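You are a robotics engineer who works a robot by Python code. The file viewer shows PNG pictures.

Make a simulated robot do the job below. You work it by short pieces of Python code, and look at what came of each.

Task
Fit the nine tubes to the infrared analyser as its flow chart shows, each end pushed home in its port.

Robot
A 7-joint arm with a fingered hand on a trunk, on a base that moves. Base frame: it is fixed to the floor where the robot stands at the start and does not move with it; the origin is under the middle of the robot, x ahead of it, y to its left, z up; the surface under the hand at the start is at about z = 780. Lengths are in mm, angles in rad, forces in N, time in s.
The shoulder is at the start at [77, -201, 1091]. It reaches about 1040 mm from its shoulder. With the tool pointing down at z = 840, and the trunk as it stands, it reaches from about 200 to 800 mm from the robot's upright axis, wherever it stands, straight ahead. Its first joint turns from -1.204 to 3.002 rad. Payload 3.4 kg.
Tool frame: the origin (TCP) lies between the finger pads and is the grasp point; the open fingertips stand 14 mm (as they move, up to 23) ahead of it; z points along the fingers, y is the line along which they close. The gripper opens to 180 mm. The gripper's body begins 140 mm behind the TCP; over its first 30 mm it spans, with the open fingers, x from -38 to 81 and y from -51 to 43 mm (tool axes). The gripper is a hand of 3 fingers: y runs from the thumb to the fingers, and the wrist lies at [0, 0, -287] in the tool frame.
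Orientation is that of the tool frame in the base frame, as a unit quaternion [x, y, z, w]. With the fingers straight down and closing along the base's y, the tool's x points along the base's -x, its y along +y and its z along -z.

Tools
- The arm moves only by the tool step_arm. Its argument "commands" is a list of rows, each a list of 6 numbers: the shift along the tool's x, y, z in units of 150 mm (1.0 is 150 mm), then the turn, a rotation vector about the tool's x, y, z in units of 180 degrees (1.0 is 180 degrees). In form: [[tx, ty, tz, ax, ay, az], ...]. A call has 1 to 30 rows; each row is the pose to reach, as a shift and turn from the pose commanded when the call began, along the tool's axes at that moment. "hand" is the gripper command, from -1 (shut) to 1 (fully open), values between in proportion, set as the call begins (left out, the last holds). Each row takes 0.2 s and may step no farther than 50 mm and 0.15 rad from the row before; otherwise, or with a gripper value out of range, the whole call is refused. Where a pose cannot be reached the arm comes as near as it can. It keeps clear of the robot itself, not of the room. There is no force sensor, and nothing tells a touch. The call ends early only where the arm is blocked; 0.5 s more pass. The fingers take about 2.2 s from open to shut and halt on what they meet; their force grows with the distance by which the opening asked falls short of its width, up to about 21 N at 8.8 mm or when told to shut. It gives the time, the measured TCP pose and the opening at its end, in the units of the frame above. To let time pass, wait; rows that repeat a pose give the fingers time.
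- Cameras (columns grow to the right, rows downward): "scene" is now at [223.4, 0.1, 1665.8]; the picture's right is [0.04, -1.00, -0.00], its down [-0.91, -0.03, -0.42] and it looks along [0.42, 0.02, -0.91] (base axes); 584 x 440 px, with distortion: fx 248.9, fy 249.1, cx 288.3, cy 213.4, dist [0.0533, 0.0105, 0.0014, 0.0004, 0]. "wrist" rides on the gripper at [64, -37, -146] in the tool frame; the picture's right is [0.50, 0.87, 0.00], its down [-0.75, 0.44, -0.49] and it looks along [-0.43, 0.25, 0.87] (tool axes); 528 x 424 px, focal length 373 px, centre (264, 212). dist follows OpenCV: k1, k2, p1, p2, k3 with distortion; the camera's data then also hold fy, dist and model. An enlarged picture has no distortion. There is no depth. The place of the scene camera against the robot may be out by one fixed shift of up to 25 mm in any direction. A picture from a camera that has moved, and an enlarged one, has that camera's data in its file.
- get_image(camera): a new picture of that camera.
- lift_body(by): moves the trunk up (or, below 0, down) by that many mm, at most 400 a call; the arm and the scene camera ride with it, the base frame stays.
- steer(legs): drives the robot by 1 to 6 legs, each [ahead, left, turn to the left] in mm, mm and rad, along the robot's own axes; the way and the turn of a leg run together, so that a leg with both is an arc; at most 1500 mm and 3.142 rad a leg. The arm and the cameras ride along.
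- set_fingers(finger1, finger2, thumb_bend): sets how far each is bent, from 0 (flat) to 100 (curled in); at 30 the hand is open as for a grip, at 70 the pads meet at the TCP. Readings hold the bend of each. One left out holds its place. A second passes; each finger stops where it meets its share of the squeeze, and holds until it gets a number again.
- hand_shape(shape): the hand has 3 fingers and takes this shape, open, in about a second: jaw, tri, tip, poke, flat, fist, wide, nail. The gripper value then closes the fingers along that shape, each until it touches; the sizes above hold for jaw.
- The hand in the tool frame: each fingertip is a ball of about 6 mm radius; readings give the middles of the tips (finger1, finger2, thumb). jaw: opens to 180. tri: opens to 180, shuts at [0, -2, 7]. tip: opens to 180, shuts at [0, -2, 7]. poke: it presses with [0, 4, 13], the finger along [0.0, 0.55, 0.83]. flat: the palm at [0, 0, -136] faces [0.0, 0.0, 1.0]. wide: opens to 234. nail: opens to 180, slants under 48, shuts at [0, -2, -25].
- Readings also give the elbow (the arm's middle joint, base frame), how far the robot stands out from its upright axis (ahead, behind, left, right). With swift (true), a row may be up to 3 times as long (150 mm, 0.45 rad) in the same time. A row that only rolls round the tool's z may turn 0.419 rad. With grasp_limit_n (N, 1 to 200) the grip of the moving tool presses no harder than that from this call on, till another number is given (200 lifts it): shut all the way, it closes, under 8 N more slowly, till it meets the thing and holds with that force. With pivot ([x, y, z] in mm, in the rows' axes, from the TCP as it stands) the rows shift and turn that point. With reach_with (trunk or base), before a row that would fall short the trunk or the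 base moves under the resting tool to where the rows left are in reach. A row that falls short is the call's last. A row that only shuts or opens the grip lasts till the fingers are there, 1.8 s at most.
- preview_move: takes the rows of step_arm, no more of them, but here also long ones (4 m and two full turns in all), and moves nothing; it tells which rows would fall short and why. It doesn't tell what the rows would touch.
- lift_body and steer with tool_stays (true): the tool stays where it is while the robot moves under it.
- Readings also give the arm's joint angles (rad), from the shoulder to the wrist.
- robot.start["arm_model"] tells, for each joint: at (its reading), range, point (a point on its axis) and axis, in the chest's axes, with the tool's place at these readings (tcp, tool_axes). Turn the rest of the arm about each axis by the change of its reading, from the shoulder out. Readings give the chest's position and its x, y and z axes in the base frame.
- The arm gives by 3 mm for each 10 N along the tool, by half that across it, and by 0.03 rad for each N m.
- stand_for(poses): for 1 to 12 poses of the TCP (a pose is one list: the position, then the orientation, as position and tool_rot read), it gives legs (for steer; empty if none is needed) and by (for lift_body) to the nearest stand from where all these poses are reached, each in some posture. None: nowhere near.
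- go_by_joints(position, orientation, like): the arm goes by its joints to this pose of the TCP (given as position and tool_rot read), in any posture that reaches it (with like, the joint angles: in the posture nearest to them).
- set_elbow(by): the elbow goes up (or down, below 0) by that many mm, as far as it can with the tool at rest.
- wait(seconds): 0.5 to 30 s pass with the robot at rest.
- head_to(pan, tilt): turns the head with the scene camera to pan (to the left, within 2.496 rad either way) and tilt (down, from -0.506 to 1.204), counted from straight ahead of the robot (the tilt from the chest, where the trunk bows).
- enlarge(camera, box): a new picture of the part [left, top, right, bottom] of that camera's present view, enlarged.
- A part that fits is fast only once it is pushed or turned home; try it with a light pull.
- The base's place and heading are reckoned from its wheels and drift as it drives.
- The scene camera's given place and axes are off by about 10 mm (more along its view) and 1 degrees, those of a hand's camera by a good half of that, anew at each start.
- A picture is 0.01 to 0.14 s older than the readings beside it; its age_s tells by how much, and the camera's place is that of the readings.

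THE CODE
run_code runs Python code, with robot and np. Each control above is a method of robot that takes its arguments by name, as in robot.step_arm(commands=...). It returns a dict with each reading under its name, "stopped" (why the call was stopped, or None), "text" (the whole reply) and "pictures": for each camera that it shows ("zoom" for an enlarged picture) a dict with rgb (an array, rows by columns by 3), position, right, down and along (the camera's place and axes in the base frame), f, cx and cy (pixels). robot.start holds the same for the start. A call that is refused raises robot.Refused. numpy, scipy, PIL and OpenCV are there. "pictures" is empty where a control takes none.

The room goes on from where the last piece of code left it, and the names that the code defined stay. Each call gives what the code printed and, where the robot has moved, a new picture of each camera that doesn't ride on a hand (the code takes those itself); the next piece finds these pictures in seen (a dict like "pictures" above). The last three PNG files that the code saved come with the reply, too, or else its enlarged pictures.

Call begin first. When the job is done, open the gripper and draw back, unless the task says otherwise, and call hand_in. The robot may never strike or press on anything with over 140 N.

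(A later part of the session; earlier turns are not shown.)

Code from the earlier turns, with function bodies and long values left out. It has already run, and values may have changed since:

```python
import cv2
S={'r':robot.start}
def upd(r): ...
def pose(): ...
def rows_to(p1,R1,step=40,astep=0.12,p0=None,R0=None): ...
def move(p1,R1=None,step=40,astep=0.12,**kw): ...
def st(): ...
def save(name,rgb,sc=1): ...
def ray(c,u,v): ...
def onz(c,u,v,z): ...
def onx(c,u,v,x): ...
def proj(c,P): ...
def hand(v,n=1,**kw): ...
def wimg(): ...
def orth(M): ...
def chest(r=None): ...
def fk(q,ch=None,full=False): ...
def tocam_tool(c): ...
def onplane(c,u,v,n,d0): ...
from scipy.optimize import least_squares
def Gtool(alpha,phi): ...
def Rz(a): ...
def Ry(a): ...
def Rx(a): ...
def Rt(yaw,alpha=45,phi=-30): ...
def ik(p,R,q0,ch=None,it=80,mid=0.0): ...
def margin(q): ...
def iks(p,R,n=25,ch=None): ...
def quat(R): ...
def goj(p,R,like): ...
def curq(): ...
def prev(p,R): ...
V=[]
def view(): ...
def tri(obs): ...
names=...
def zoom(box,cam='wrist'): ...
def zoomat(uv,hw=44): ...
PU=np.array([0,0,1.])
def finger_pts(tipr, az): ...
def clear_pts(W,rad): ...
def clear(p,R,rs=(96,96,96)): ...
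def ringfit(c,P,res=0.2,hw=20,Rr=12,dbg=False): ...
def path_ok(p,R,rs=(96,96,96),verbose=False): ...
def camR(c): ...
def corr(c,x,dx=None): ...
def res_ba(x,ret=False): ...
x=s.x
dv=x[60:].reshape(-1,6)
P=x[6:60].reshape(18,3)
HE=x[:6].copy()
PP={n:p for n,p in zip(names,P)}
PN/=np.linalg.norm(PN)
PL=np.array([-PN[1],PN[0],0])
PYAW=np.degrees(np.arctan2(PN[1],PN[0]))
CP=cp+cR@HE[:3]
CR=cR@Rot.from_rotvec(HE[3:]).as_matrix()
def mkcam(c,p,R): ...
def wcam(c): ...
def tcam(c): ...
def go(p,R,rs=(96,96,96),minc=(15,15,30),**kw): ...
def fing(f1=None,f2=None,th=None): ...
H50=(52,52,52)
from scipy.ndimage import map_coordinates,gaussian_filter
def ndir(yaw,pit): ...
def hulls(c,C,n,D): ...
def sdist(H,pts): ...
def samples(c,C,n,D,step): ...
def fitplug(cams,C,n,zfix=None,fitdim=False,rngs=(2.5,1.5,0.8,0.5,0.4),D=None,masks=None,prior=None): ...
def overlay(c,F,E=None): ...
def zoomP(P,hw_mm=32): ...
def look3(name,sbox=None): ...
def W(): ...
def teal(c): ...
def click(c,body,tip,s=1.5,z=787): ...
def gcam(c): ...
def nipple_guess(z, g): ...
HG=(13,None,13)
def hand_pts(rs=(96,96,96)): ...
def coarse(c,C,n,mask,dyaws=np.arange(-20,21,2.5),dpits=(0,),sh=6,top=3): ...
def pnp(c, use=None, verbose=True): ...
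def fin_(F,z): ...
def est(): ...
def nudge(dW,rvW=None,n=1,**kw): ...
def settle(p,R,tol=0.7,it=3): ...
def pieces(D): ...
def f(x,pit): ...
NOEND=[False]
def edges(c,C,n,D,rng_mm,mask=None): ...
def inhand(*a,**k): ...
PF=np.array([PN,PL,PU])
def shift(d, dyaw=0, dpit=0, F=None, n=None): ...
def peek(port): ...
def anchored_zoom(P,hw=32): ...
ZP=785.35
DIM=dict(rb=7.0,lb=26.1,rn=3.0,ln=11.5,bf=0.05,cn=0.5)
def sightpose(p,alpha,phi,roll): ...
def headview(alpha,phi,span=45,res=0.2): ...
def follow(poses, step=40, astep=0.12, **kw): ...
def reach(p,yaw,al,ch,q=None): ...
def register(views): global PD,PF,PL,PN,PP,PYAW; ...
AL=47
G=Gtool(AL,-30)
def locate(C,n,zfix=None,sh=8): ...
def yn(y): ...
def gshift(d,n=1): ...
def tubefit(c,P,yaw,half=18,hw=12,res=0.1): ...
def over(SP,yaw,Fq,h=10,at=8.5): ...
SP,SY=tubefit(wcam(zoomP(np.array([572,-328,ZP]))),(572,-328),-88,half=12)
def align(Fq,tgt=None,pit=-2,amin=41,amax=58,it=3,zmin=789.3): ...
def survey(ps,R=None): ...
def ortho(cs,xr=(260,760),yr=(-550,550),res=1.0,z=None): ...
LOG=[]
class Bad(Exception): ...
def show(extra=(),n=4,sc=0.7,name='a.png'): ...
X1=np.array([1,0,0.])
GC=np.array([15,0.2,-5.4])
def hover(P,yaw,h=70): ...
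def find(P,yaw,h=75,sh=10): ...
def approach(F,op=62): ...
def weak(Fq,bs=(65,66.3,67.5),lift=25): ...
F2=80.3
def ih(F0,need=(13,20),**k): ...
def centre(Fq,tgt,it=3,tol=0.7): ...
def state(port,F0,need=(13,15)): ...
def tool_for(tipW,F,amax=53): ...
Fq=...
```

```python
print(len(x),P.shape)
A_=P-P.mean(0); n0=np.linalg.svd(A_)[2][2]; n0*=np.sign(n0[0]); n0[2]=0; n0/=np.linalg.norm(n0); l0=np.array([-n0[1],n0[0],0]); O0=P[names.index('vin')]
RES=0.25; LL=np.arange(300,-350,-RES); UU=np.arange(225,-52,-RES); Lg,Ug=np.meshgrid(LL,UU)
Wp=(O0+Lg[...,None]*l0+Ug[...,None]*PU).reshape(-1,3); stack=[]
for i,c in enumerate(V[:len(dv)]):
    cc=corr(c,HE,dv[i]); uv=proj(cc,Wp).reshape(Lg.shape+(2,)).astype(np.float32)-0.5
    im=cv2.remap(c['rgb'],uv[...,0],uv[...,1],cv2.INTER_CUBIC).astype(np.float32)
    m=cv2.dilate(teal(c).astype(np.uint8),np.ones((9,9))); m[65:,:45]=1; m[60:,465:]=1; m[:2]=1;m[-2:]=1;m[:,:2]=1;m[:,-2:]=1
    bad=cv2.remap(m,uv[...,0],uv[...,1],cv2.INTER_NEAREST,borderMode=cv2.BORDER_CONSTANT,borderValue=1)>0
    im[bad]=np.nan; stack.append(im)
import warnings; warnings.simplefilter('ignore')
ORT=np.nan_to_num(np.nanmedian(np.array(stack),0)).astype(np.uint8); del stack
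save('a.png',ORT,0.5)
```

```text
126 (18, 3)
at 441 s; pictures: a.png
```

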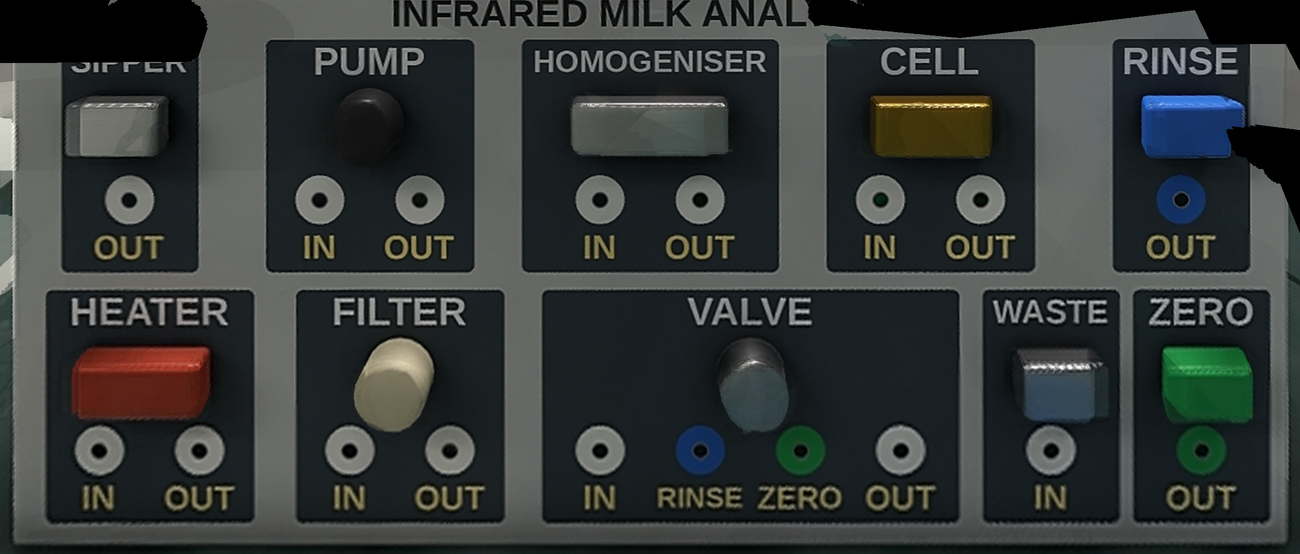

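```python
LM=[]
for n in names:
    d=PP[n]-PP['vin']; LM.append((d@PL,d[2]-24,22 if n[-1]!='n' else 14,10))
LM+=[(225,69.5,42,9),(100,69.5,36,9),(-75,69.5,34,9),(-225,69.5,30,9),(-300,69.5,29,9),(115,194,30,9),(-25,194,40,8),(-165,194,27,9),(-290,194,30,9)]
LM+=[(162,-33,17,9),(38,-33,17,9),(-185,-33,14,9),(-263,-33,12,9),(155,85,22,11),(40,85,25,11),(-95,90,16,14),(-185,85,14,11),(-260,85,14,11),(200,87,12,12),(-217,87,12,12)]
OG=ORT.astype(np.float32).mean(2)
def lmfit(c,lm,sr=5):
    l,u,hl,hu=lm; j=int(round((300-l)/RES)); i=int(round((225-u)/RES)); a=int(hl/RES); b=int(hu/RES); m=int(sr/RES)
    P0=PP['vin']+LL[j]*PL+UU[i]*PU
    if (P0-c['position'])@c['along']<60: return None
    T=OG[i-b:i+b+1,j-a:j+a+1]
    if T.shape!=(2*b+1,2*a+1): return None
    cs=proj(c,np.array([P0+s1*hl*PL+s2*hu*PU for s1 in(-1,1) for s2 in(-1,1)])); h,w=c['rgb'].shape[:2]
    if cs.min()<1 or cs[:,0].max()>w-1 or cs[:,1].max()>h-1: return None
    X,Y=np.meshgrid(np.arange(-a-m,a+m+1)*RES,np.arange(-b-m,b+m+1)*RES); Wq=P0-X[...,None]*PL-Y[...,None]*PU
    uv=proj(c,Wq.reshape(-1,3)).reshape(X.shape+(2,)).astype(np.float32)-0.5
    im=cv2.remap(c['rgb'],uv[...,0],uv[...,1],cv2.INTER_CUBIC,borderMode=cv2.BORDER_REPLICATE).astype(np.float32).mean(2)
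    im=gaussian_filter(im,2); T=gaussian_filter(OG[max(i-b-8,0):i+b+9,max(j-a-8,0):j+a+9],2)[min(8,i-b):,min(8,j-a):][:2*b+1,:2*a+1]
    M=cv2.matchTemplate(im,np.ascontiguousarray(T),cv2.TM_CCOEFF_NORMED); _,sc,_,(px_,py_)=cv2.minMaxLoc(M)
    if sc<0.88 or not(0<px_<2*m and 0<py_<2*m): return None
    q=lambda a,b,c_:0.5*(a-c_)/(a-2*b+c_)
    dx=px_+q(*M[py_,px_-1:px_+2])-m; dy=py_+q(*M[py_-1:py_+2,px_])-m
    return P0,proj(c,P0-dx*RES*PL-dy*RES*PU),sc
def pnp(c,use=None,verbose=True):
    ob=[]
    for n in names:
        o=ringfit(c,PP[n])
        if o and o['sc']>0.8 and o['inl']>0.85: ob.append((PP[n],o['uv'],0.08))
    nr=len(ob)
    for lm in LM:
        o=lmfit(c,lm)
        if o: ob.append((o[0],o[1],0.15))
    if not ob: print('pnp: nothing'); return c,ob,np.zeros(6)
    Ps=np.array([o[0] for o in ob]); Us=np.array([o[1] for o in ob]); sg=np.array([o[2] for o in ob])[:,None]*c['f']/373
    def f(x): return np.r_[((proj(corr(c,np.zeros(6),x),Ps)-Us)/sg).ravel(),x/np.array([1.2,1.2,1.2,.002,.002,.002])]
    s=least_squares(f,np.zeros(6),x_scale=[1,1,1,.003,.003,.003],loss='soft_l1')
    if verbose: print('pnp rings %d marks %d'%(nr,len(ob)-nr),s.x[:3],np.degrees(s.x[3:]),'res',np.abs(s.fun[:-6]).max().round(1),np.abs(s.fun[:-6]).mean().round(2))
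    return corr(c,np.zeros(6),s.x),ob,s.x
try:
    Fq=state('zout',Fq)
    shift(np.array([-12,0,0])-Fq['rel'],-Fq['ang'][0],0,Fq); Fq=state('zout',Fq)
    shift(np.array([-4,0,0])-Fq['rel']); Fq=state('zout',Fq)
finally: show([wimg()['rgb']],n=2,sc=1)
```

```text
inhand C [13.69 -0.39  0.61] tip [38.44 -1.2   4.04] yaw -1.9 pit 7.9 [[41, 37]] tips [  9.28 -10.07  -2.56   9.01  10.19  -0.35]
pnp rings 0 marks 4 [ 0.61 -1.17  0.7 ] [-0.04 -0.02  0.05] res 0.2 0.14
  tip rel port (in,left,up) [-29.53   0.21  -0.18] yaw,pitch [-0.46  1.93]
inhand C [13.47 -0.44  1.09] tip [38.23 -1.17  4.51] yaw -1.7 pit 7.9 [[41, 47]] tips [  9.28 -10.07  -2.56   9.01  10.19  -0.35]
pnp rings 0 marks 3 [ 1.19 -0.04  0.2 ] [-0.08 -0.02  0.14] res 0.9 0.44
  tip rel port (in,left,up) [-11.6    1.09  -0.59] yaw,pitch [0.28 1.78]
inhand C [13.41 -0.43  1.19] tip [38.18 -1.18  4.51] yaw -1.7 pit 7.6 [[41, 45]] tips [  9.28 -10.07  -2.56   9.01  10.19  -0.35]
pnp rings 0 marks 3 [ 1.37 -0.34 -0.42] [-0.05 -0.02  0.13] res 0.7 0.32
  tip rel port (in,left,up) [-4.3  -1.09  0.3 ] yaw,pitch [0.25 1.67]
at 443 s; pictures: scene, a.png
```

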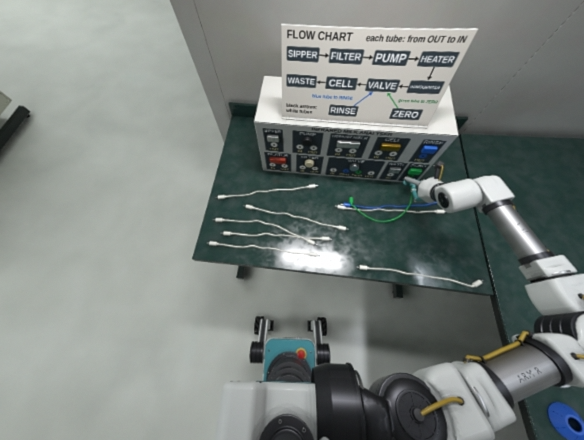

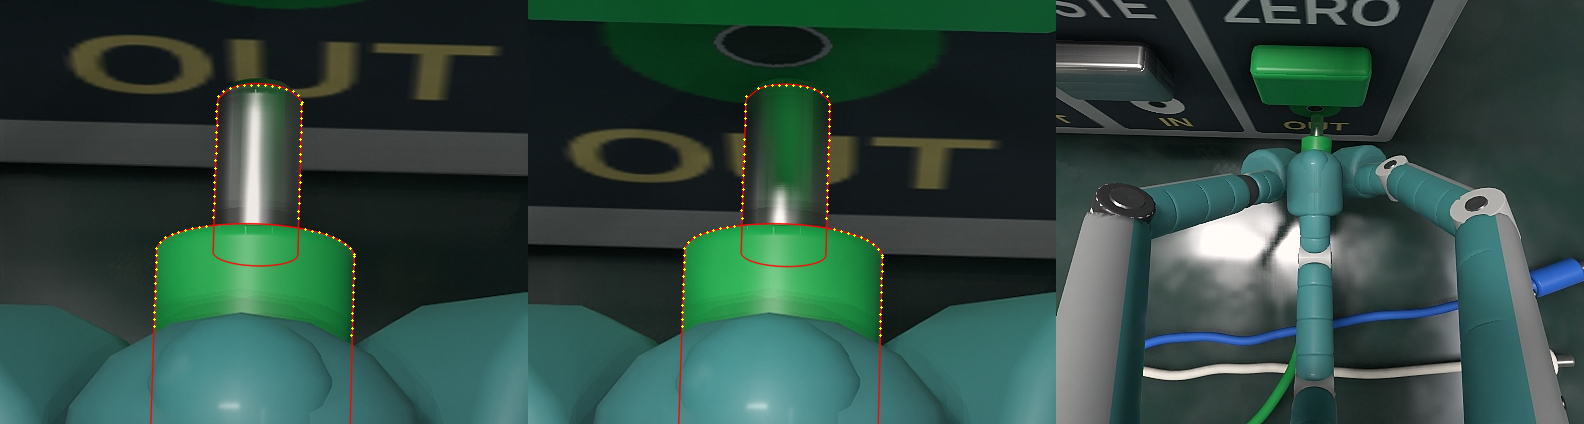

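```python
def track(port,F0):
    z=gcam(zoom([222,102,302,166])); m=teal(z); NOEND[0]=True
    try:
        c,ob,dx=pnp(W(),verbose=False); R=camR(c)@CR.T; p=c['position']-R@CP; RG=R@G
        # hide everything above the hole's centre line from the fit
        hv=proj(z,RG.T@(PP[port]-p))[1]; m[:int(np.clip(hv-8,0,423))]=True
        F=fin_(fitplug([z],F0['C'],F0['n'],rngs=(2.0,1.2,0.6,0.35,0.25),masks=[m],prior=lambda C,n:(n-F0['n'])*2),z)
    finally: NOEND[0]=False
    LOG.append(F['im']); n=RG@F['n']; face=p+RG@(F['C']+13.05*F['n'])
    F.update(p=p,R=R,tipW=face+11.5*n,nW=n,face=PF@(face-PP[port]),rel=PF@(face+11.5*n-PP[port]),ang=np.degrees([np.arctan2(n@PL,n@PN),np.arcsin(n[2])]),tool=PF@(p-PP[port]))
    print('face',F['face'],'ang',F['ang'],'tool',F['tool'],'C',F['C'],F['inl'],len(ob)); return F
try:
    for i in range(4):
        e=np.array([-2.5,0,0])-Fq['rel']
        if np.abs(e[1:]).max()<0.4 and abs(e[0])<1: break
        shift(e*[1,0.75,0.75]); Fq=state('zout',Fq)
    for i in range(3):
        shift([2,0,0]); Fq=track('zout',Fq)
finally: show(n=3,sc=1)
```

```text
inhand C [13.74 -0.43  0.63] tip [38.37 -1.18  4.84] yaw -1.7 pit 9.7 [[41, 44]] tips [  9.28 -10.07  -2.56   9.01  10.19  -0.35]
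pnp rings 0 marks 1 [ 1.49 -0.    0.39] [ 0.   -0.03 -0.01] res 0.1 0.03
  tip rel port (in,left,up) [-2.32 -0.24  0.96] yaw,pitch [0.1  3.75]
inhand C [13.71 -0.43  0.68] tip [38.36 -1.15  4.8 ] yaw -1.7 pit 9.5 [[42, 39]] tips [  9.28 -10.07  -2.56   9.01  10.19  -0.35]
pnp rings 0 marks 3 [ 0.23 -1.02  0.63] [-0.02 -0.02  0.04] res 0.3 0.19
  tip rel port (in,left,up) [-2.04  0.28  0.81] yaw,pitch [0.25 3.52]
inhand C [13.69 -0.44  0.74] tip [38.33 -1.13  4.87] yaw -1.6 pit 9.5 [[42, 41]] tips [  9.28 -10.07  -2.56   9.01  10.19  -0.35]
pnp rings 0 marks 3 [ 0.19 -0.57 -0.3 ] [-0.08  0.01  0.05] res 0.6 0.34
  tip rel port (in,left,up) [-2.15  0.58  0.22] yaw,pitch [0.29 3.53]
inhand C [13.45 -0.42  1.13] tip [38.22 -1.14  4.45] yaw -1.7 pit 7.6 [[41, 41]] tips [  9.28 -10.07  -2.56   9.01  10.19  -0.35]
pnp rings 0 marks 1 [ 1.54 -0.4   0.24] [-0.01 -0.03 -0.02] res 0.1 0.04
  tip rel port (in,left,up) [-2.89  0.29 -1.84] yaw,pitch [0.18 1.69]
face [-12.66  -0.03  -2.09] ang [0.22 2.4 ] tool [-39.32  -0.12  -2.08] C [13.6  -0.42  0.86] [[41, 38]] 3
face [-11.47  -0.25  -1.98] ang [0.21 2.69] tool [-38.17  -0.35  -1.9 ] C [13.66 -0.42  0.73] [[41, 45]] 3
face [-9.1  -0.31 -1.17] ang [0.73 3.4 ] tool [-35.6   -0.55  -1.62] C [13.43 -0.37  1.07] [[41, 27]] 3
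at 447 s; pictures: scene, a.png
```

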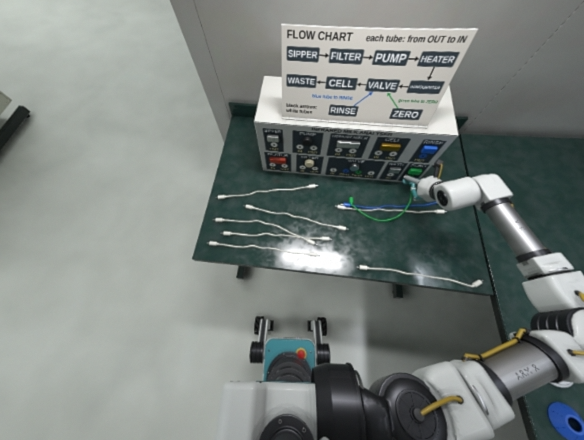

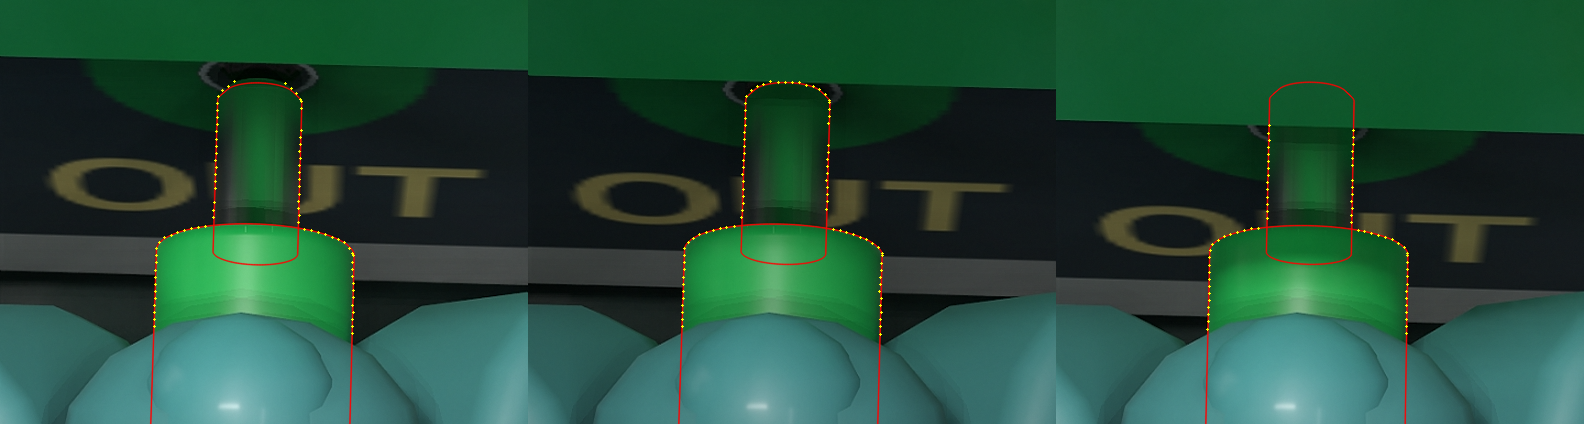

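```python
C0=Fq['C'].copy()
try:
    for i in range(5):
        shift([2,0,0.2]); Fq=track('zout',Fq)
        if C0[0]-Fq['C'][0]>2 or Fq['face'][0]>-0.5: break
finally: show([wimg()['rgb']],n=5,sc=0.8)
```

```text
face [-6.59  0.12 -0.89] ang [-0.41  3.69] tool [-33.06   0.24  -1.36] C [13.4  -0.48  1.04] [[39, 13]] 4
face [-5.43  0.19 -0.6 ] ang [-0.43  3.5 ] tool [-31.85   0.33  -1.18] C [13.33 -0.48  1.19] [[40, 9]] 3
face [-3.9   0.12 -0.83] ang [-0.49  4.55] tool [-29.93   0.32  -1.86] C [12.94 -0.53  1.35] [[39, 2]] 3
face [-2.24 -0.12 -0.5 ] ang [ 0.2  12.26] tool [-28.37  -0.36  -1.49] C [13.49 -0.27 -0.36] [[38, 0]] 3
face [-2.38 -0.12 -0.11] ang [ 0.51 12.21] tool [-26.53  -0.36  -0.79] C [11.56 -0.25 -0.88] [[17, 0]] 3
at 450 s; pictures: scene, a.png
```

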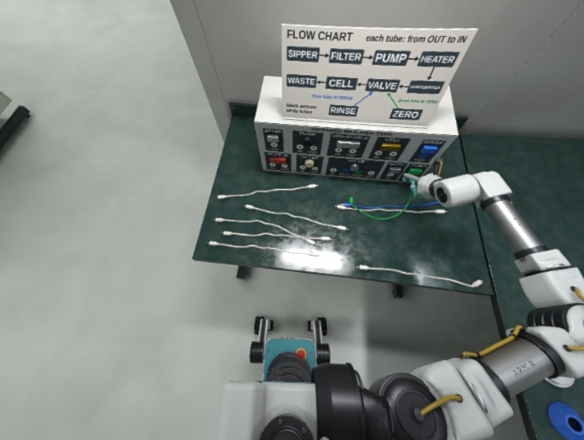

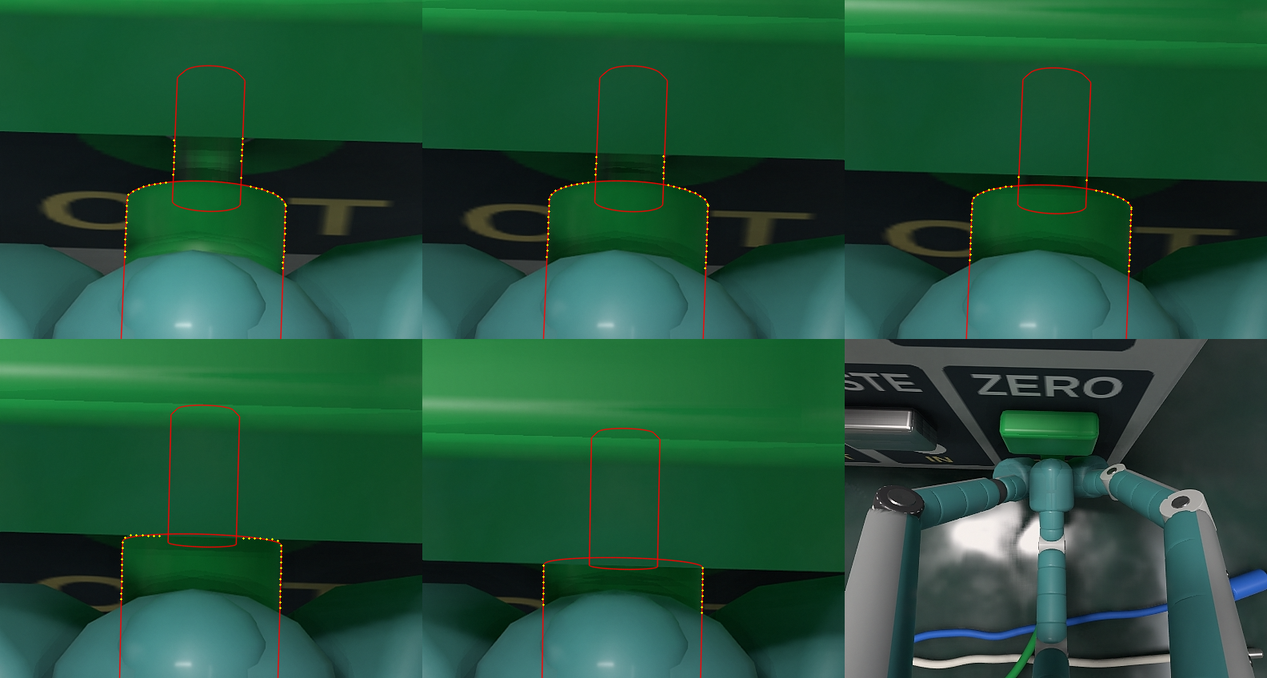

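```python
def toolrel(port):
    c,ob,dx=pnp(W(),verbose=False); R=camR(c)@CR.T; p=c['position']-R@CP; t=PF@(p-PP[port])
    print('   tool',t,'tips',(np.array(S['r']['fingertips'])@G)[[0,2]].ravel(),len(ob)); return t
toolrel('zout')
for i in range(2):
    shift([1.5,0,0]); toolrel('zout'); LOG.append(zoom([222,102,302,166])['rgb'])
shift([-2,0,0]); toolrel('zout')
fing(64,None,64); toolrel('zout'); LOG.append(zoom([222,102,302,166])['rgb'])
shift([-8,0,8]); shift([-30,0,22],n=4); toolrel('zout'); z=zoomP(PP['zout']-13*PN,30); LOG.append(z['rgb'])
show([wimg()['rgb']],n=5,sc=0.8)
```

```text
tool [-26.53  -0.36  -0.79] tips [  9.28 -10.07  -2.56   9.05   9.5   -0.99] 3
   tool [-25.48   0.19  -0.46] tips [ 8.47 -9.41 -2.49  9.05  9.5  -0.99] 3
   tool [-25.     0.68  -0.24] tips [ 8.05 -9.79 -3.71  9.05  9.5  -0.99] 3
   tool [-24.67   0.41  -1.18] tips [ 7.64 -8.55 -4.09  9.05  9.5  -0.99] 3
   tool [-24.36  -0.74   0.3 ] tips [ 12.06 -18.22   1.95  12.09  16.61   1.43] 1
pnp: nothing
   tool [-64.39  -0.36  29.46] tips [ 12.93 -16.93   1.26  12.09  16.61   1.43] 0
at 454 s; pictures: scene, a.png
```

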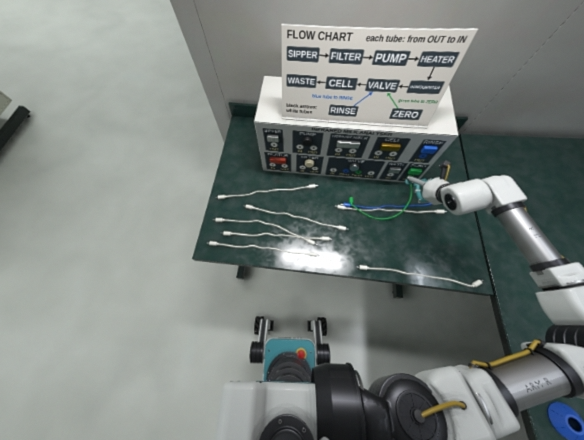

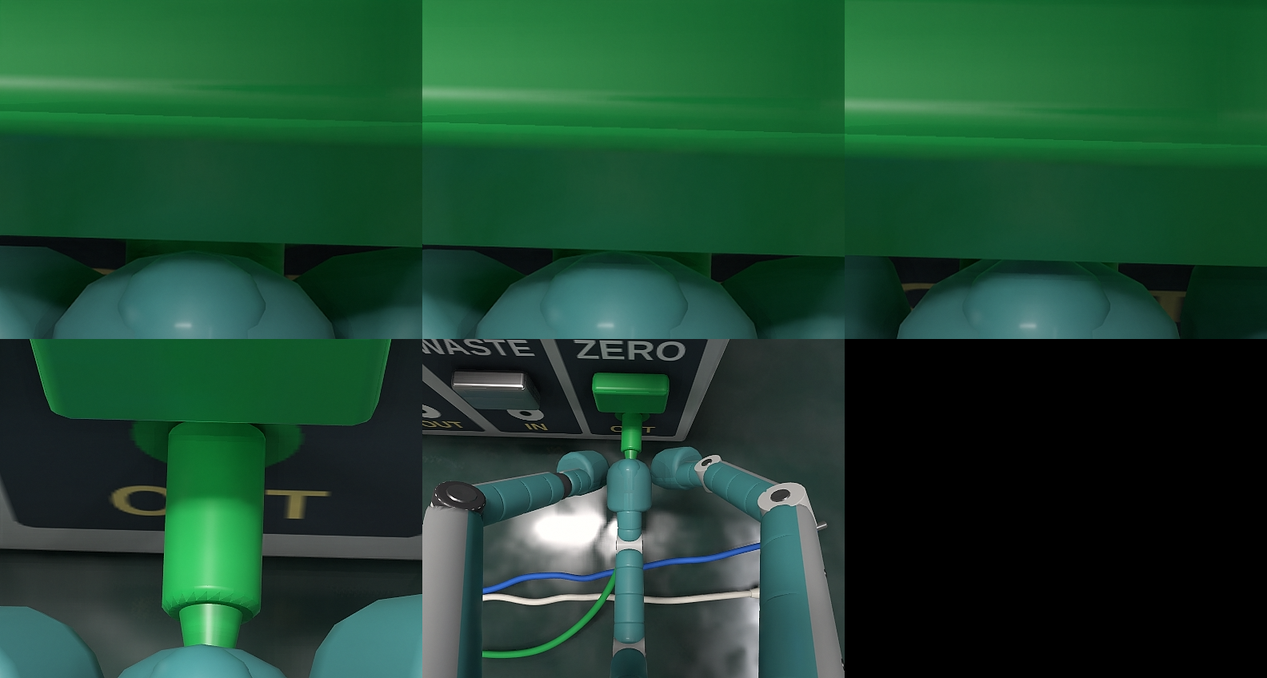

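```python
def seatfit(port,c=None,z=None):
    if c is None: c,ob,dx=pnp(W(),verbose=False)
    z=zoomP(PP[port]-14*PN,26); z=mkcam(z,c['position'],camR(c)); m=teal(z); best=None
    def pr(C,n): return np.r_[(PF@(C-PP[port]))[1:]*1.0,(n-PN)*8]
    for g0 in(0,2,4.5):
        F=fitplug([z],PP[port]-(13.05+g0)*PN,PN,rngs=(1.2,0.6,0.35),masks=[m],D=dict(DIM,ln=0.6,cn=0.1),prior=pr)
        F['score']=F['inl'][0][0]
        if best is None or F['score']>best['score']: best=F
    F=fin_(best,z); LOG.append(F['im']); F['face']=PF@(F['C']+13.05*F['n']-PP[port])
    print(port,'seat: face',F['face'],'ang',np.degrees([F['n']@PL,F['n'][2]]),F['inl'],'marks',len(ob)); return F
fing(52,None,52)
go(PP['zout']+PF.T@np.array([-110,20,60]),Rt(PYAW,40),(48,None,48)); fing(None,52,None)
go(PP['zout']+PF.T@np.array([-85,70,35]),Rt(PYAW-30,32),H50); upd(robot.wait(seconds=0.5))
F=seatfit('zout'); show([wimg()['rgb']],n=1,sc=1)
```

```text
zout seat: face [-0.48  0.01  0.  ] ang [-0.15 -0.13] [[134, 0]] marks 3
at 460 s; pictures: scene, a.png
```

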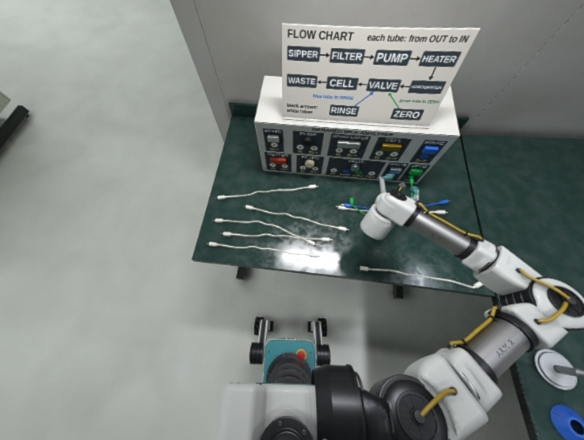

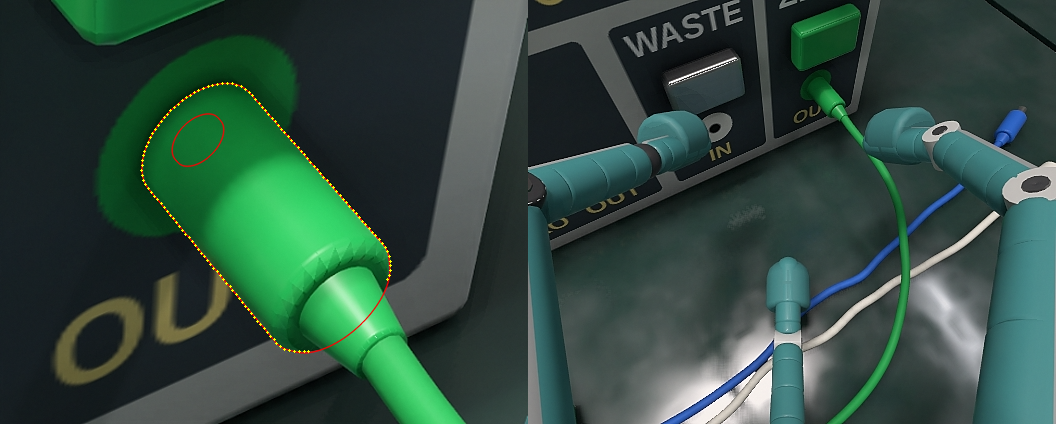

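```python
go(PP['zout']+PF.T@np.array([-130,90,130]),Rt(PYAW,45),H50)
def look(p,R,xr,yr,res=0.5):
    go(p,R,(52,63,52)); c=W(); return c,np.hstack([cv2.resize(c['rgb'],(622,500)),cv2.resize(o:=ortho([c],xr,yr,res),(int(o.shape[1]*500/o.shape[0]),500))])
c,im=look((560,-80,930),Rt(0,52),(470,720),(-220,80)); save('a.png',im)
```

```text
at 463 s; pictures: scene, a.png
```

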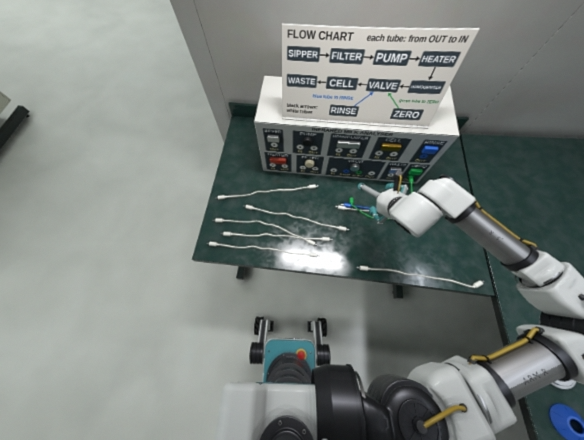

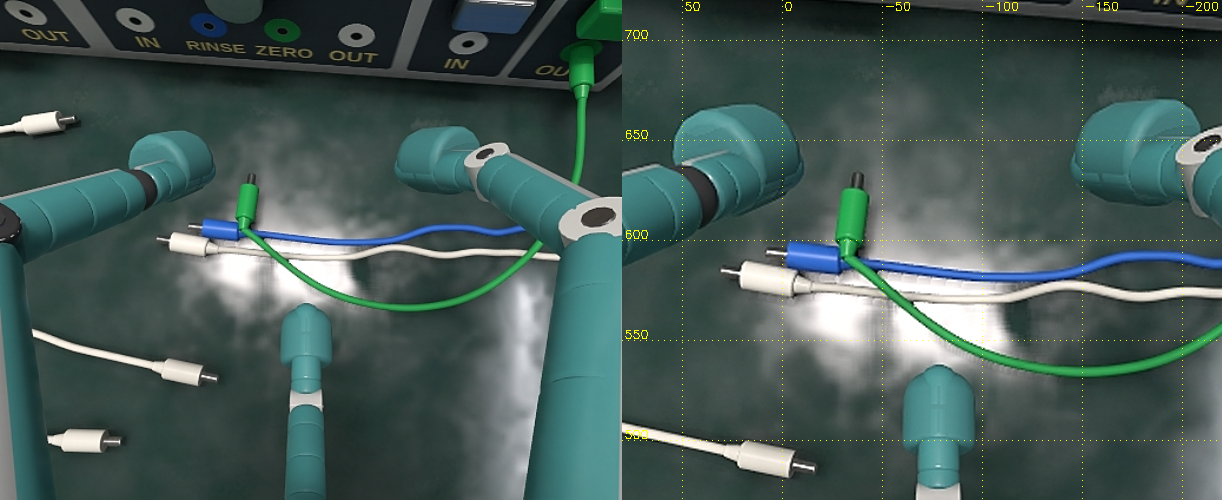

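```python
def locate(C,n,zfix=None,sh=8):
    C=np.array(C,float); z=wcam(zoomP(C,36)); m=teal(z); best=None
    for s_,C2,n2 in coarse(z,C,n,m,sh=sh,top=2):
        C2=onz(z,*proj(z,C2),C[2])
        F=fitplug([z],C2,n2,zfix=C[2],rngs=(1.2,0.7),masks=[m])
        NOEND[0]=True
        try: F=fitplug([z],F['C'],F['n'],rngs=(1.0,0.6,0.4,0.3),masks=[m])
        finally: NOEND[0]=False
        F['score']=F['inl'][0][0]+0.6*F['inl'][0][1]
        if best is None or F['score']>best['score']: best=F
    F=fin_(best,z); print('plug',F['C'],'yaw %.1f pit %.1f'%(F['yaw'],F['pit']),F['inl'])
    if abs(F['pit'])<3 and F['C'][2]<ZP+2: F['C']=onz(z,*proj(z,F['C']),ZP); F['pit']=0; F['n']=yn(F['yaw'])
    return F
def approach(F,op=62,GC_=None):
    GC_=GC if GC_ is None else GC_
    RG=Rz(F['yaw']); R=RG@G.T; p=F['C']-RG@GC_; n0=RG.T@F['n']
    fing(op,F2,op)
    ok=path_ok(p+[0,0,30],R,HG); assert ok[0]>8 and ok[2]>15 and ok[3]<3,ok
    follow([(p+[0,0,30],R)],step=25); follow([(p+[0,0,4],R)],step=10); settle(p+[0,0,2],R,tol=1.2,it=2)
    return centre(ih(dict(C=GC_-[0,0,2],n=n0)),GC_)
try:
    F=find((612,-35),-8,h=70)
    Fq=approach(F,op=63); print(est()[0])
finally: show([wimg()['rgb']],n=3,sc=0.8)
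```

```text
plug [609.98 -35.19 786.82] yaw -5.9 pit -13.6 [[122, 30]]
inhand C [14.67 -0.28 -7.36] tip [ 38.99  -0.27 -13.12] yaw 0.0 pit -13.3 [[27, 23]] tips [ 13.93 -19.05   1.78  13.1   19.28   2.1 ]
inhand C [14.86 -0.32 -5.52] tip [ 39.19  -0.31 -11.29] yaw 0.0 pit -13.3 [[31, 21]] tips [ 13.93 -19.05   1.78  13.1   19.28   2.1 ]
[595.99 -34.52 792.21]
at 469 s; pictures: scene, a.png
```

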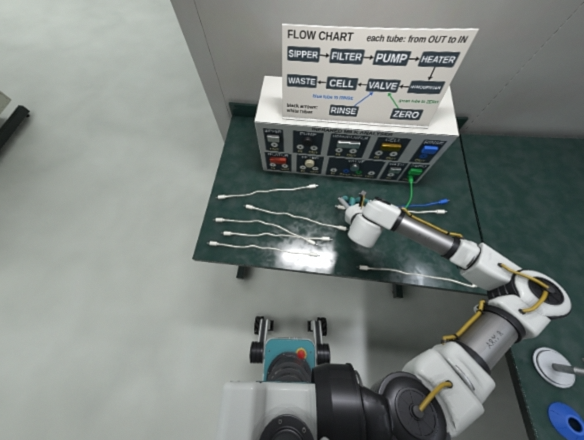

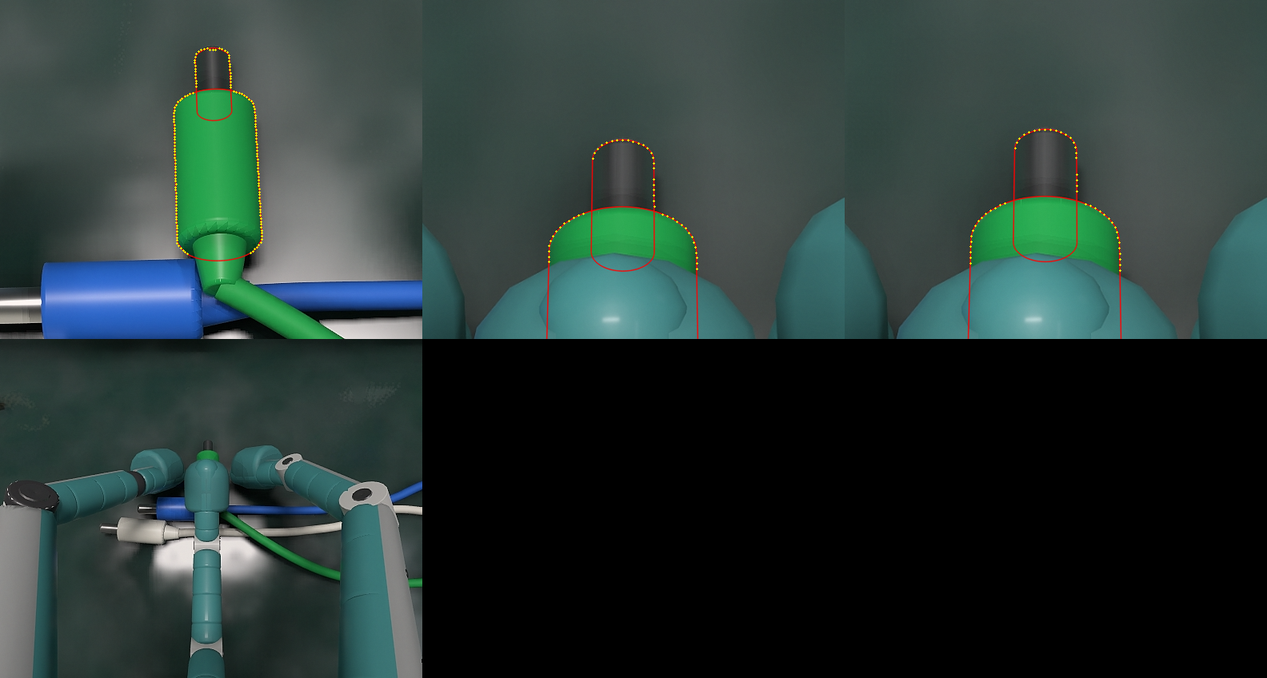

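```python
def weak(Fq,bs=(65,66.3,67.3,67.8),lift=25):
    for b in bs: fing(b,None,b)
    Fq=ih(Fq); gshift([0,0,lift],n=4); return ih(Fq)
def present(port,Fq,via=None,d=28):
    p,R=tool_for(PP[port]-d*PN,Fq); ok=path_ok(p-35*PN,R,HG); print(np.array(ok))
    follow((via or [])+[(p-35*PN+[0,0,5],R),(p,R)],step=15,astep=0.08); upd(robot.wait(seconds=0.5)); return state(port,Fq)
def aim(port,Fq,low=-0.6,amax=54):
    al=np.degrees(np.arcsin(-Fq['R'][2,2])); dp=max(-Fq['ang'][1],al-amax)
    shift(np.array([-12,0,low])-Fq['rel'],-Fq['ang'][0],dp,Fq); Fq=state(port,Fq)
    e=np.array([-4,0,low])-Fq['rel']; shift(e*[1,0.8,0.8]); Fq=state(port,Fq)
    for i in range(4):
        e=np.array([-3,0,low])-Fq['rel']
        if np.abs(e[1:]).max()<0.6 and abs(e[0])<2: break
        shift(e*[0.8,0.6,0.6]); Fq=state(port,Fq)
    return Fq
try:
    gshift([-0.3,-0.4,-2.3]); Fq=ih(dict(C=Fq['C']+[0,0.4,2.3],n=Fq['n']))
    Fq=weak(Fq); Fq=present('vz',Fq); Fq=aim('vz',Fq)
finally: show([wimg()['rgb']],n=2,sc=0.8)
```

```text
inhand C [15.11 -0.27 -2.66] tip [39.43 -0.23 -8.44] yaw 0.1 pit -13.4 [[35, 22]] tips [ 13.93 -19.05   1.78  13.1   19.28   2.1 ]
inhand C [14.99 -0.41 -2.89] tip [39.37  0.85 -8.3 ] yaw 3.0 pit -12.5 [[37, 23]] tips [ 11.35 -12.68  -0.22   9.19  11.82  -0.87]
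inhand C [14.94 -0.45 -2.79] tip [39.29  0.95 -8.3 ] yaw 3.3 pit -12.7 [[37, 31]] tips [ 11.35 -12.68  -0.22   9.19  11.82  -0.87]
[ 70.05  31.02 141.21   0.     0.15]
inhand C [14.87 -0.47 -2.8 ] tip [39.32  0.92 -7.83] yaw 3.2 pit -11.6 [[37, 33]] tips [ 11.35 -12.68  -0.22   9.19  11.82  -0.87]
pnp rings 5 marks 6 [ 0.04  0.17 -0.33] [-0.   -0.04  0.05] res 0.7 0.3
  tip rel port (in,left,up) [-28.25   0.17  -0.99] yaw,pitch [0.12 1.01]
inhand C [14.83 -0.47 -2.77] tip [39.27  0.93 -7.81] yaw 3.3 pit -11.6 [[37, 32]] tips [ 11.35 -12.68  -0.22   9.19  11.82  -0.87]
pnp rings 5 marks 3 [0.95 0.1  0.86] [-0.02 -0.03  0.08] res 1.5 0.48
  tip rel port (in,left,up) [-11.72   0.46  -0.54] yaw,pitch [0.14 0.4 ]
inhand C [14.74 -0.49 -2.54] tip [39.18  0.93 -7.61] yaw 3.3 pit -11.7 [[37, 33]] tips [ 11.35 -12.68  -0.22   9.19  11.82  -0.87]
pnp rings 4 marks 3 [-0.16 -0.03  0.67] [-0.1  -0.06  0.11] res 0.9 0.28
  tip rel port (in,left,up) [-4.02 -0.26 -0.5 ] yaw,pitch [ 0.19 -0.29]
at 479 s; pictures: scene, a.png
```

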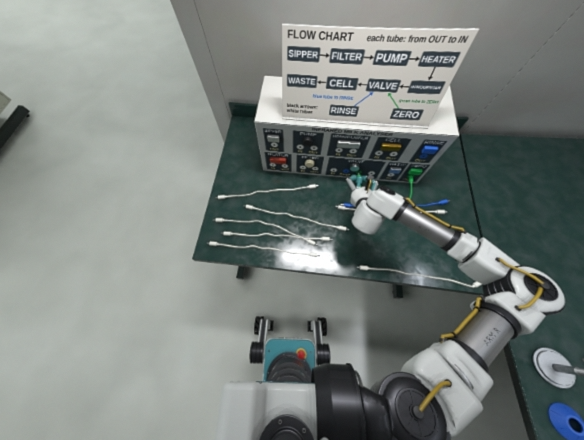

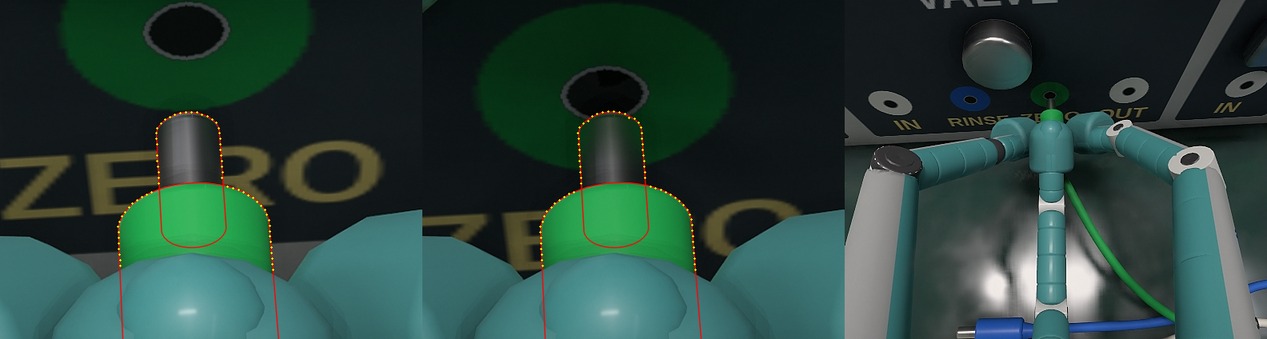

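```python
def track(port,F0):
    z=gcam(zoom([222,102,302,166])); m=teal(z); NOEND[0]=True
    try:
        c,ob,dx=pnp(W(),verbose=False); R=camR(c)@CR.T; p=c['position']-R@CP; RG=R@G
        hv=proj(z,RG.T@(PP[port]-p))[1]; fv=proj(z,F0['C']+13.05*F0['n']+[0,0,7])[1]; m[:int(np.clip(min(hv-8,fv-25),0,423))]=True
        F=fin_(fitplug([z],F0['C'],F0['n'],rngs=(2.0,1.2,0.6,0.35,0.25),masks=[m],prior=lambda C,n:(n-F0['n'])*2),z)
    finally: NOEND[0]=False
    LOG.append(F['im']); n=RG@F['n']; face=p+RG@(F['C']+13.05*F['n'])
    F.update(p=p,R=R,tipW=face+11.5*n,nW=n,face=PF@(face-PP[port]),rel=PF@(face+11.5*n-PP[port]),ang=np.degrees([np.arctan2(n@PL,n@PN),np.arcsin(n[2])]),tool=PF@(p-PP[port]))
    print('face',F['face'],'ang',F['ang'],'tool',F['tool'],'C',F['C'],F['inl'],len(ob)); return F
C0=Fq['C'].copy()
try:
    shift([3,0,0]); Fq=track('vz',Fq)
    for i in range(9):
        shift([1.7,0,0]); Fq=track('vz',Fq)
        if C0[0]-Fq['C'][0]>2: break
finally: show(n=6,sc=0.7)
```

```text
face [-12.48   0.41  -1.11] ang [ 0.26 -0.19] tool [-40.6    1.63  -1.27] C [14.86 -0.48 -2.79] [[37, 33]] 6
face [-10.8    0.77  -0.65] ang [ 0.17 -0.71] tool [-38.82   2.01  -0.88] C [14.8  -0.48 -2.58] [[36, 23]] 6
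face [-8.99  0.46 -0.44] ang [-0.91  0.  ] tool [-36.76   2.08  -1.19] C [14.64 -0.61 -2.18] [[36, 14]] 6
face [-7.3   0.42 -0.16] ang [-0.85 -0.56] tool [-35.15   2.02  -0.53] C [14.66 -0.6  -2.45] [[35, 9]] 5
face [-5.45  0.39 -0.36] ang [-1.17 -0.52] tool [-33.32   2.07  -0.8 ] C [14.69 -0.6  -2.39] [[36, 5]] 5
face [-3.51  0.43 -0.3 ] ang [-1.68 -1.11] tool [-31.46   2.27  -0.34] C [14.73 -0.65 -2.65] [[34, 0]] 4
face [-2.76  0.36 -0.06] ang [-1.87 -1.37] tool [-30.63   2.27  -0.03] C [14.66 -0.68 -2.67] [[34, 0]] 2
face [-0.62  0.13 -0.04] ang [-0.64 -1.34] tool [-28.44   1.57  -0.25] C [14.63 -0.51 -2.42] [[35, 0]] 2
face [-0.19  0.2  -0.19] ang [-1.59 -0.65] tool [-26.71   1.69  -0.73] C [13.39 -0.41 -1.99] [[31, 0]] 2
face [-0.19 -0.06  0.06] ang [ 1.17 -0.8 ] tool [-24.73   1.47  -0.41] C [11.47 -1.17 -1.65] [[26, 0]] 2
at 485 s; pictures: scene, a.png
```

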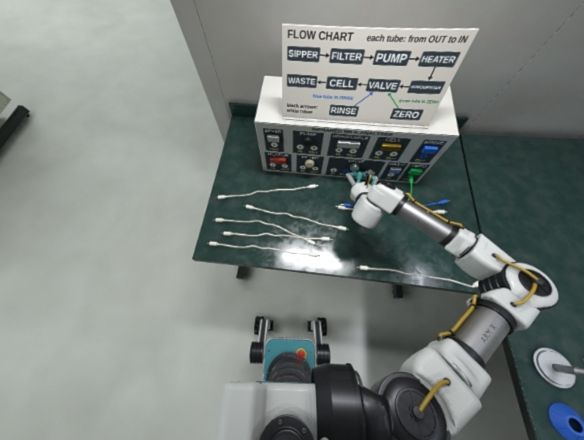

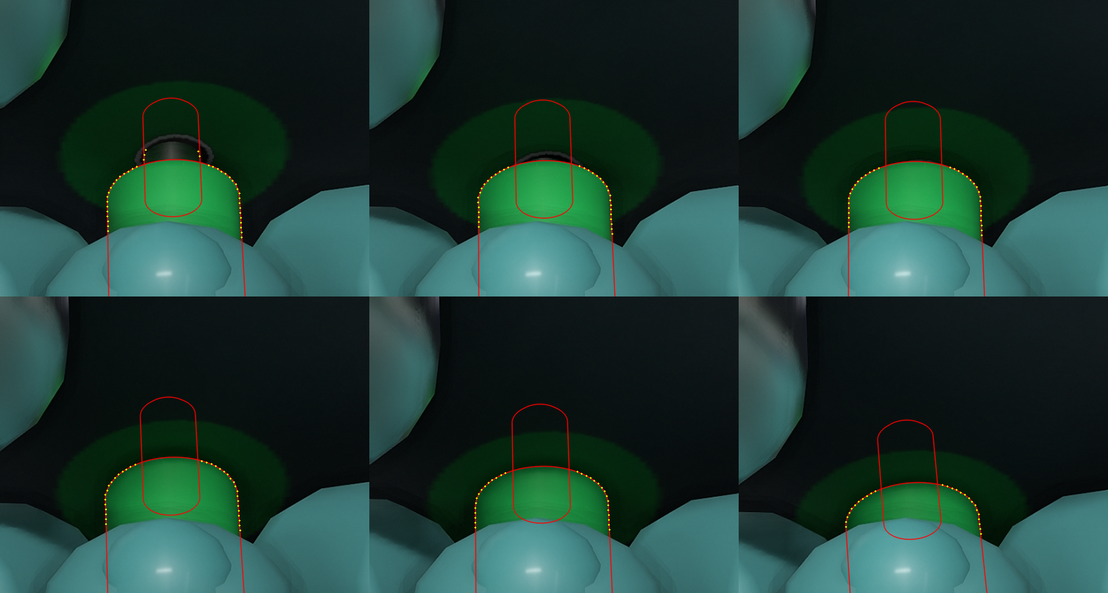

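```python
try:
    for i in range(5):
        shift([-1.2,0,0]); Fq=track('vz',Fq)
        if Fq['face'][0]<-1.5: break
finally: show(n=3,sc=0.6)
```

```text
face [ 0.12  0.09 -0.09] ang [ 0.37 -1.1 ] tool [-26.05   1.43   0.11] C [12.92 -0.71 -2.59] [[29, 0]] 2
face [-0.39  0.33  0.05] ang [-0.57 -1.71] tool [-27.06   1.84  -0.24] C [13.55 -0.63 -2.04] [[33, 0]] 2
face [-1.48  0.45 -0.36] ang [-2.9  0.1] tool [-29.39   2.74  -0.79] C [14.73 -0.83 -2.54] [[35, 0]] 2
face [-0.34 -0.07  0.56] ang [ 0.82 -0.92] tool [-30.53   1.39  -1.43] C [17.3  -0.71 -1.23] [[36, 0]] 4
face [-0.22  0.22  0.16] ang [-1.97 -2.61] tool [-31.99   1.24  -2.12] C [18.94  0.49 -0.9 ] [[52, 0]] 4
at 491 s; pictures: scene, a.png
```

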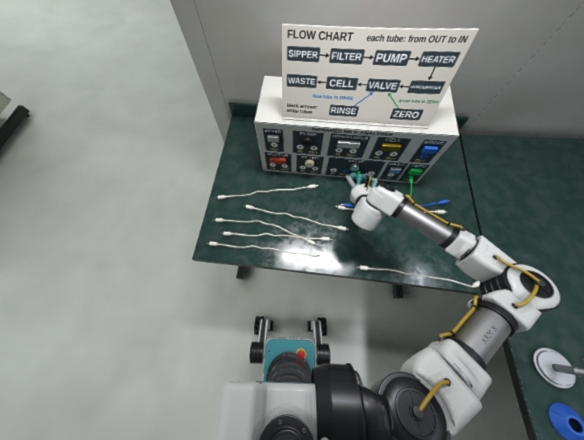

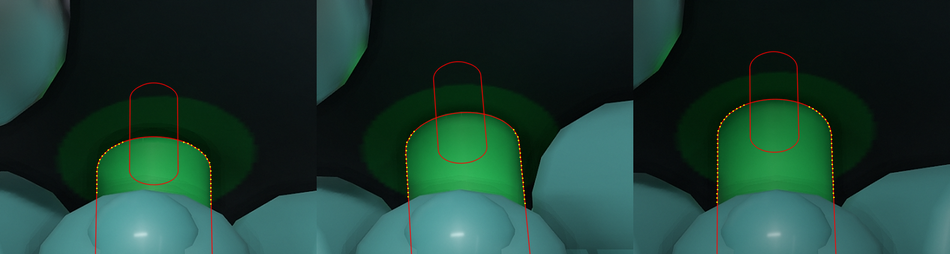

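```python
def release(port,check=True):
    fing(63.5,None,63.5); shift([-7,0,8]); shift([-42,0,26],n=4); upd(robot.wait(seconds=0.5))
    if check: return seatfit(port)
try: F=release('vz')
finally: pass
fing(50,None,50); go(PP['vz']+PF.T@np.array([-140,0,120]),Rt(PYAW,45),(52,None,52)); fing(None,45,None)
vs=survey([(520,-280,1000),(520,-80,1000),(520,120,1000),(520,320,1000),(520,450,1000)])
show(n=1,sc=0.7,name='b.png'); save('a.png',ortho(vs,(260,780),(-520,600),0.8))
```

```text
vz seat: face [-0.78  0.35 -0.03] ang [-2.61  0.23] [[133, 0]] marks 9
at 508 s; pictures: scene, b.png, a.png
```

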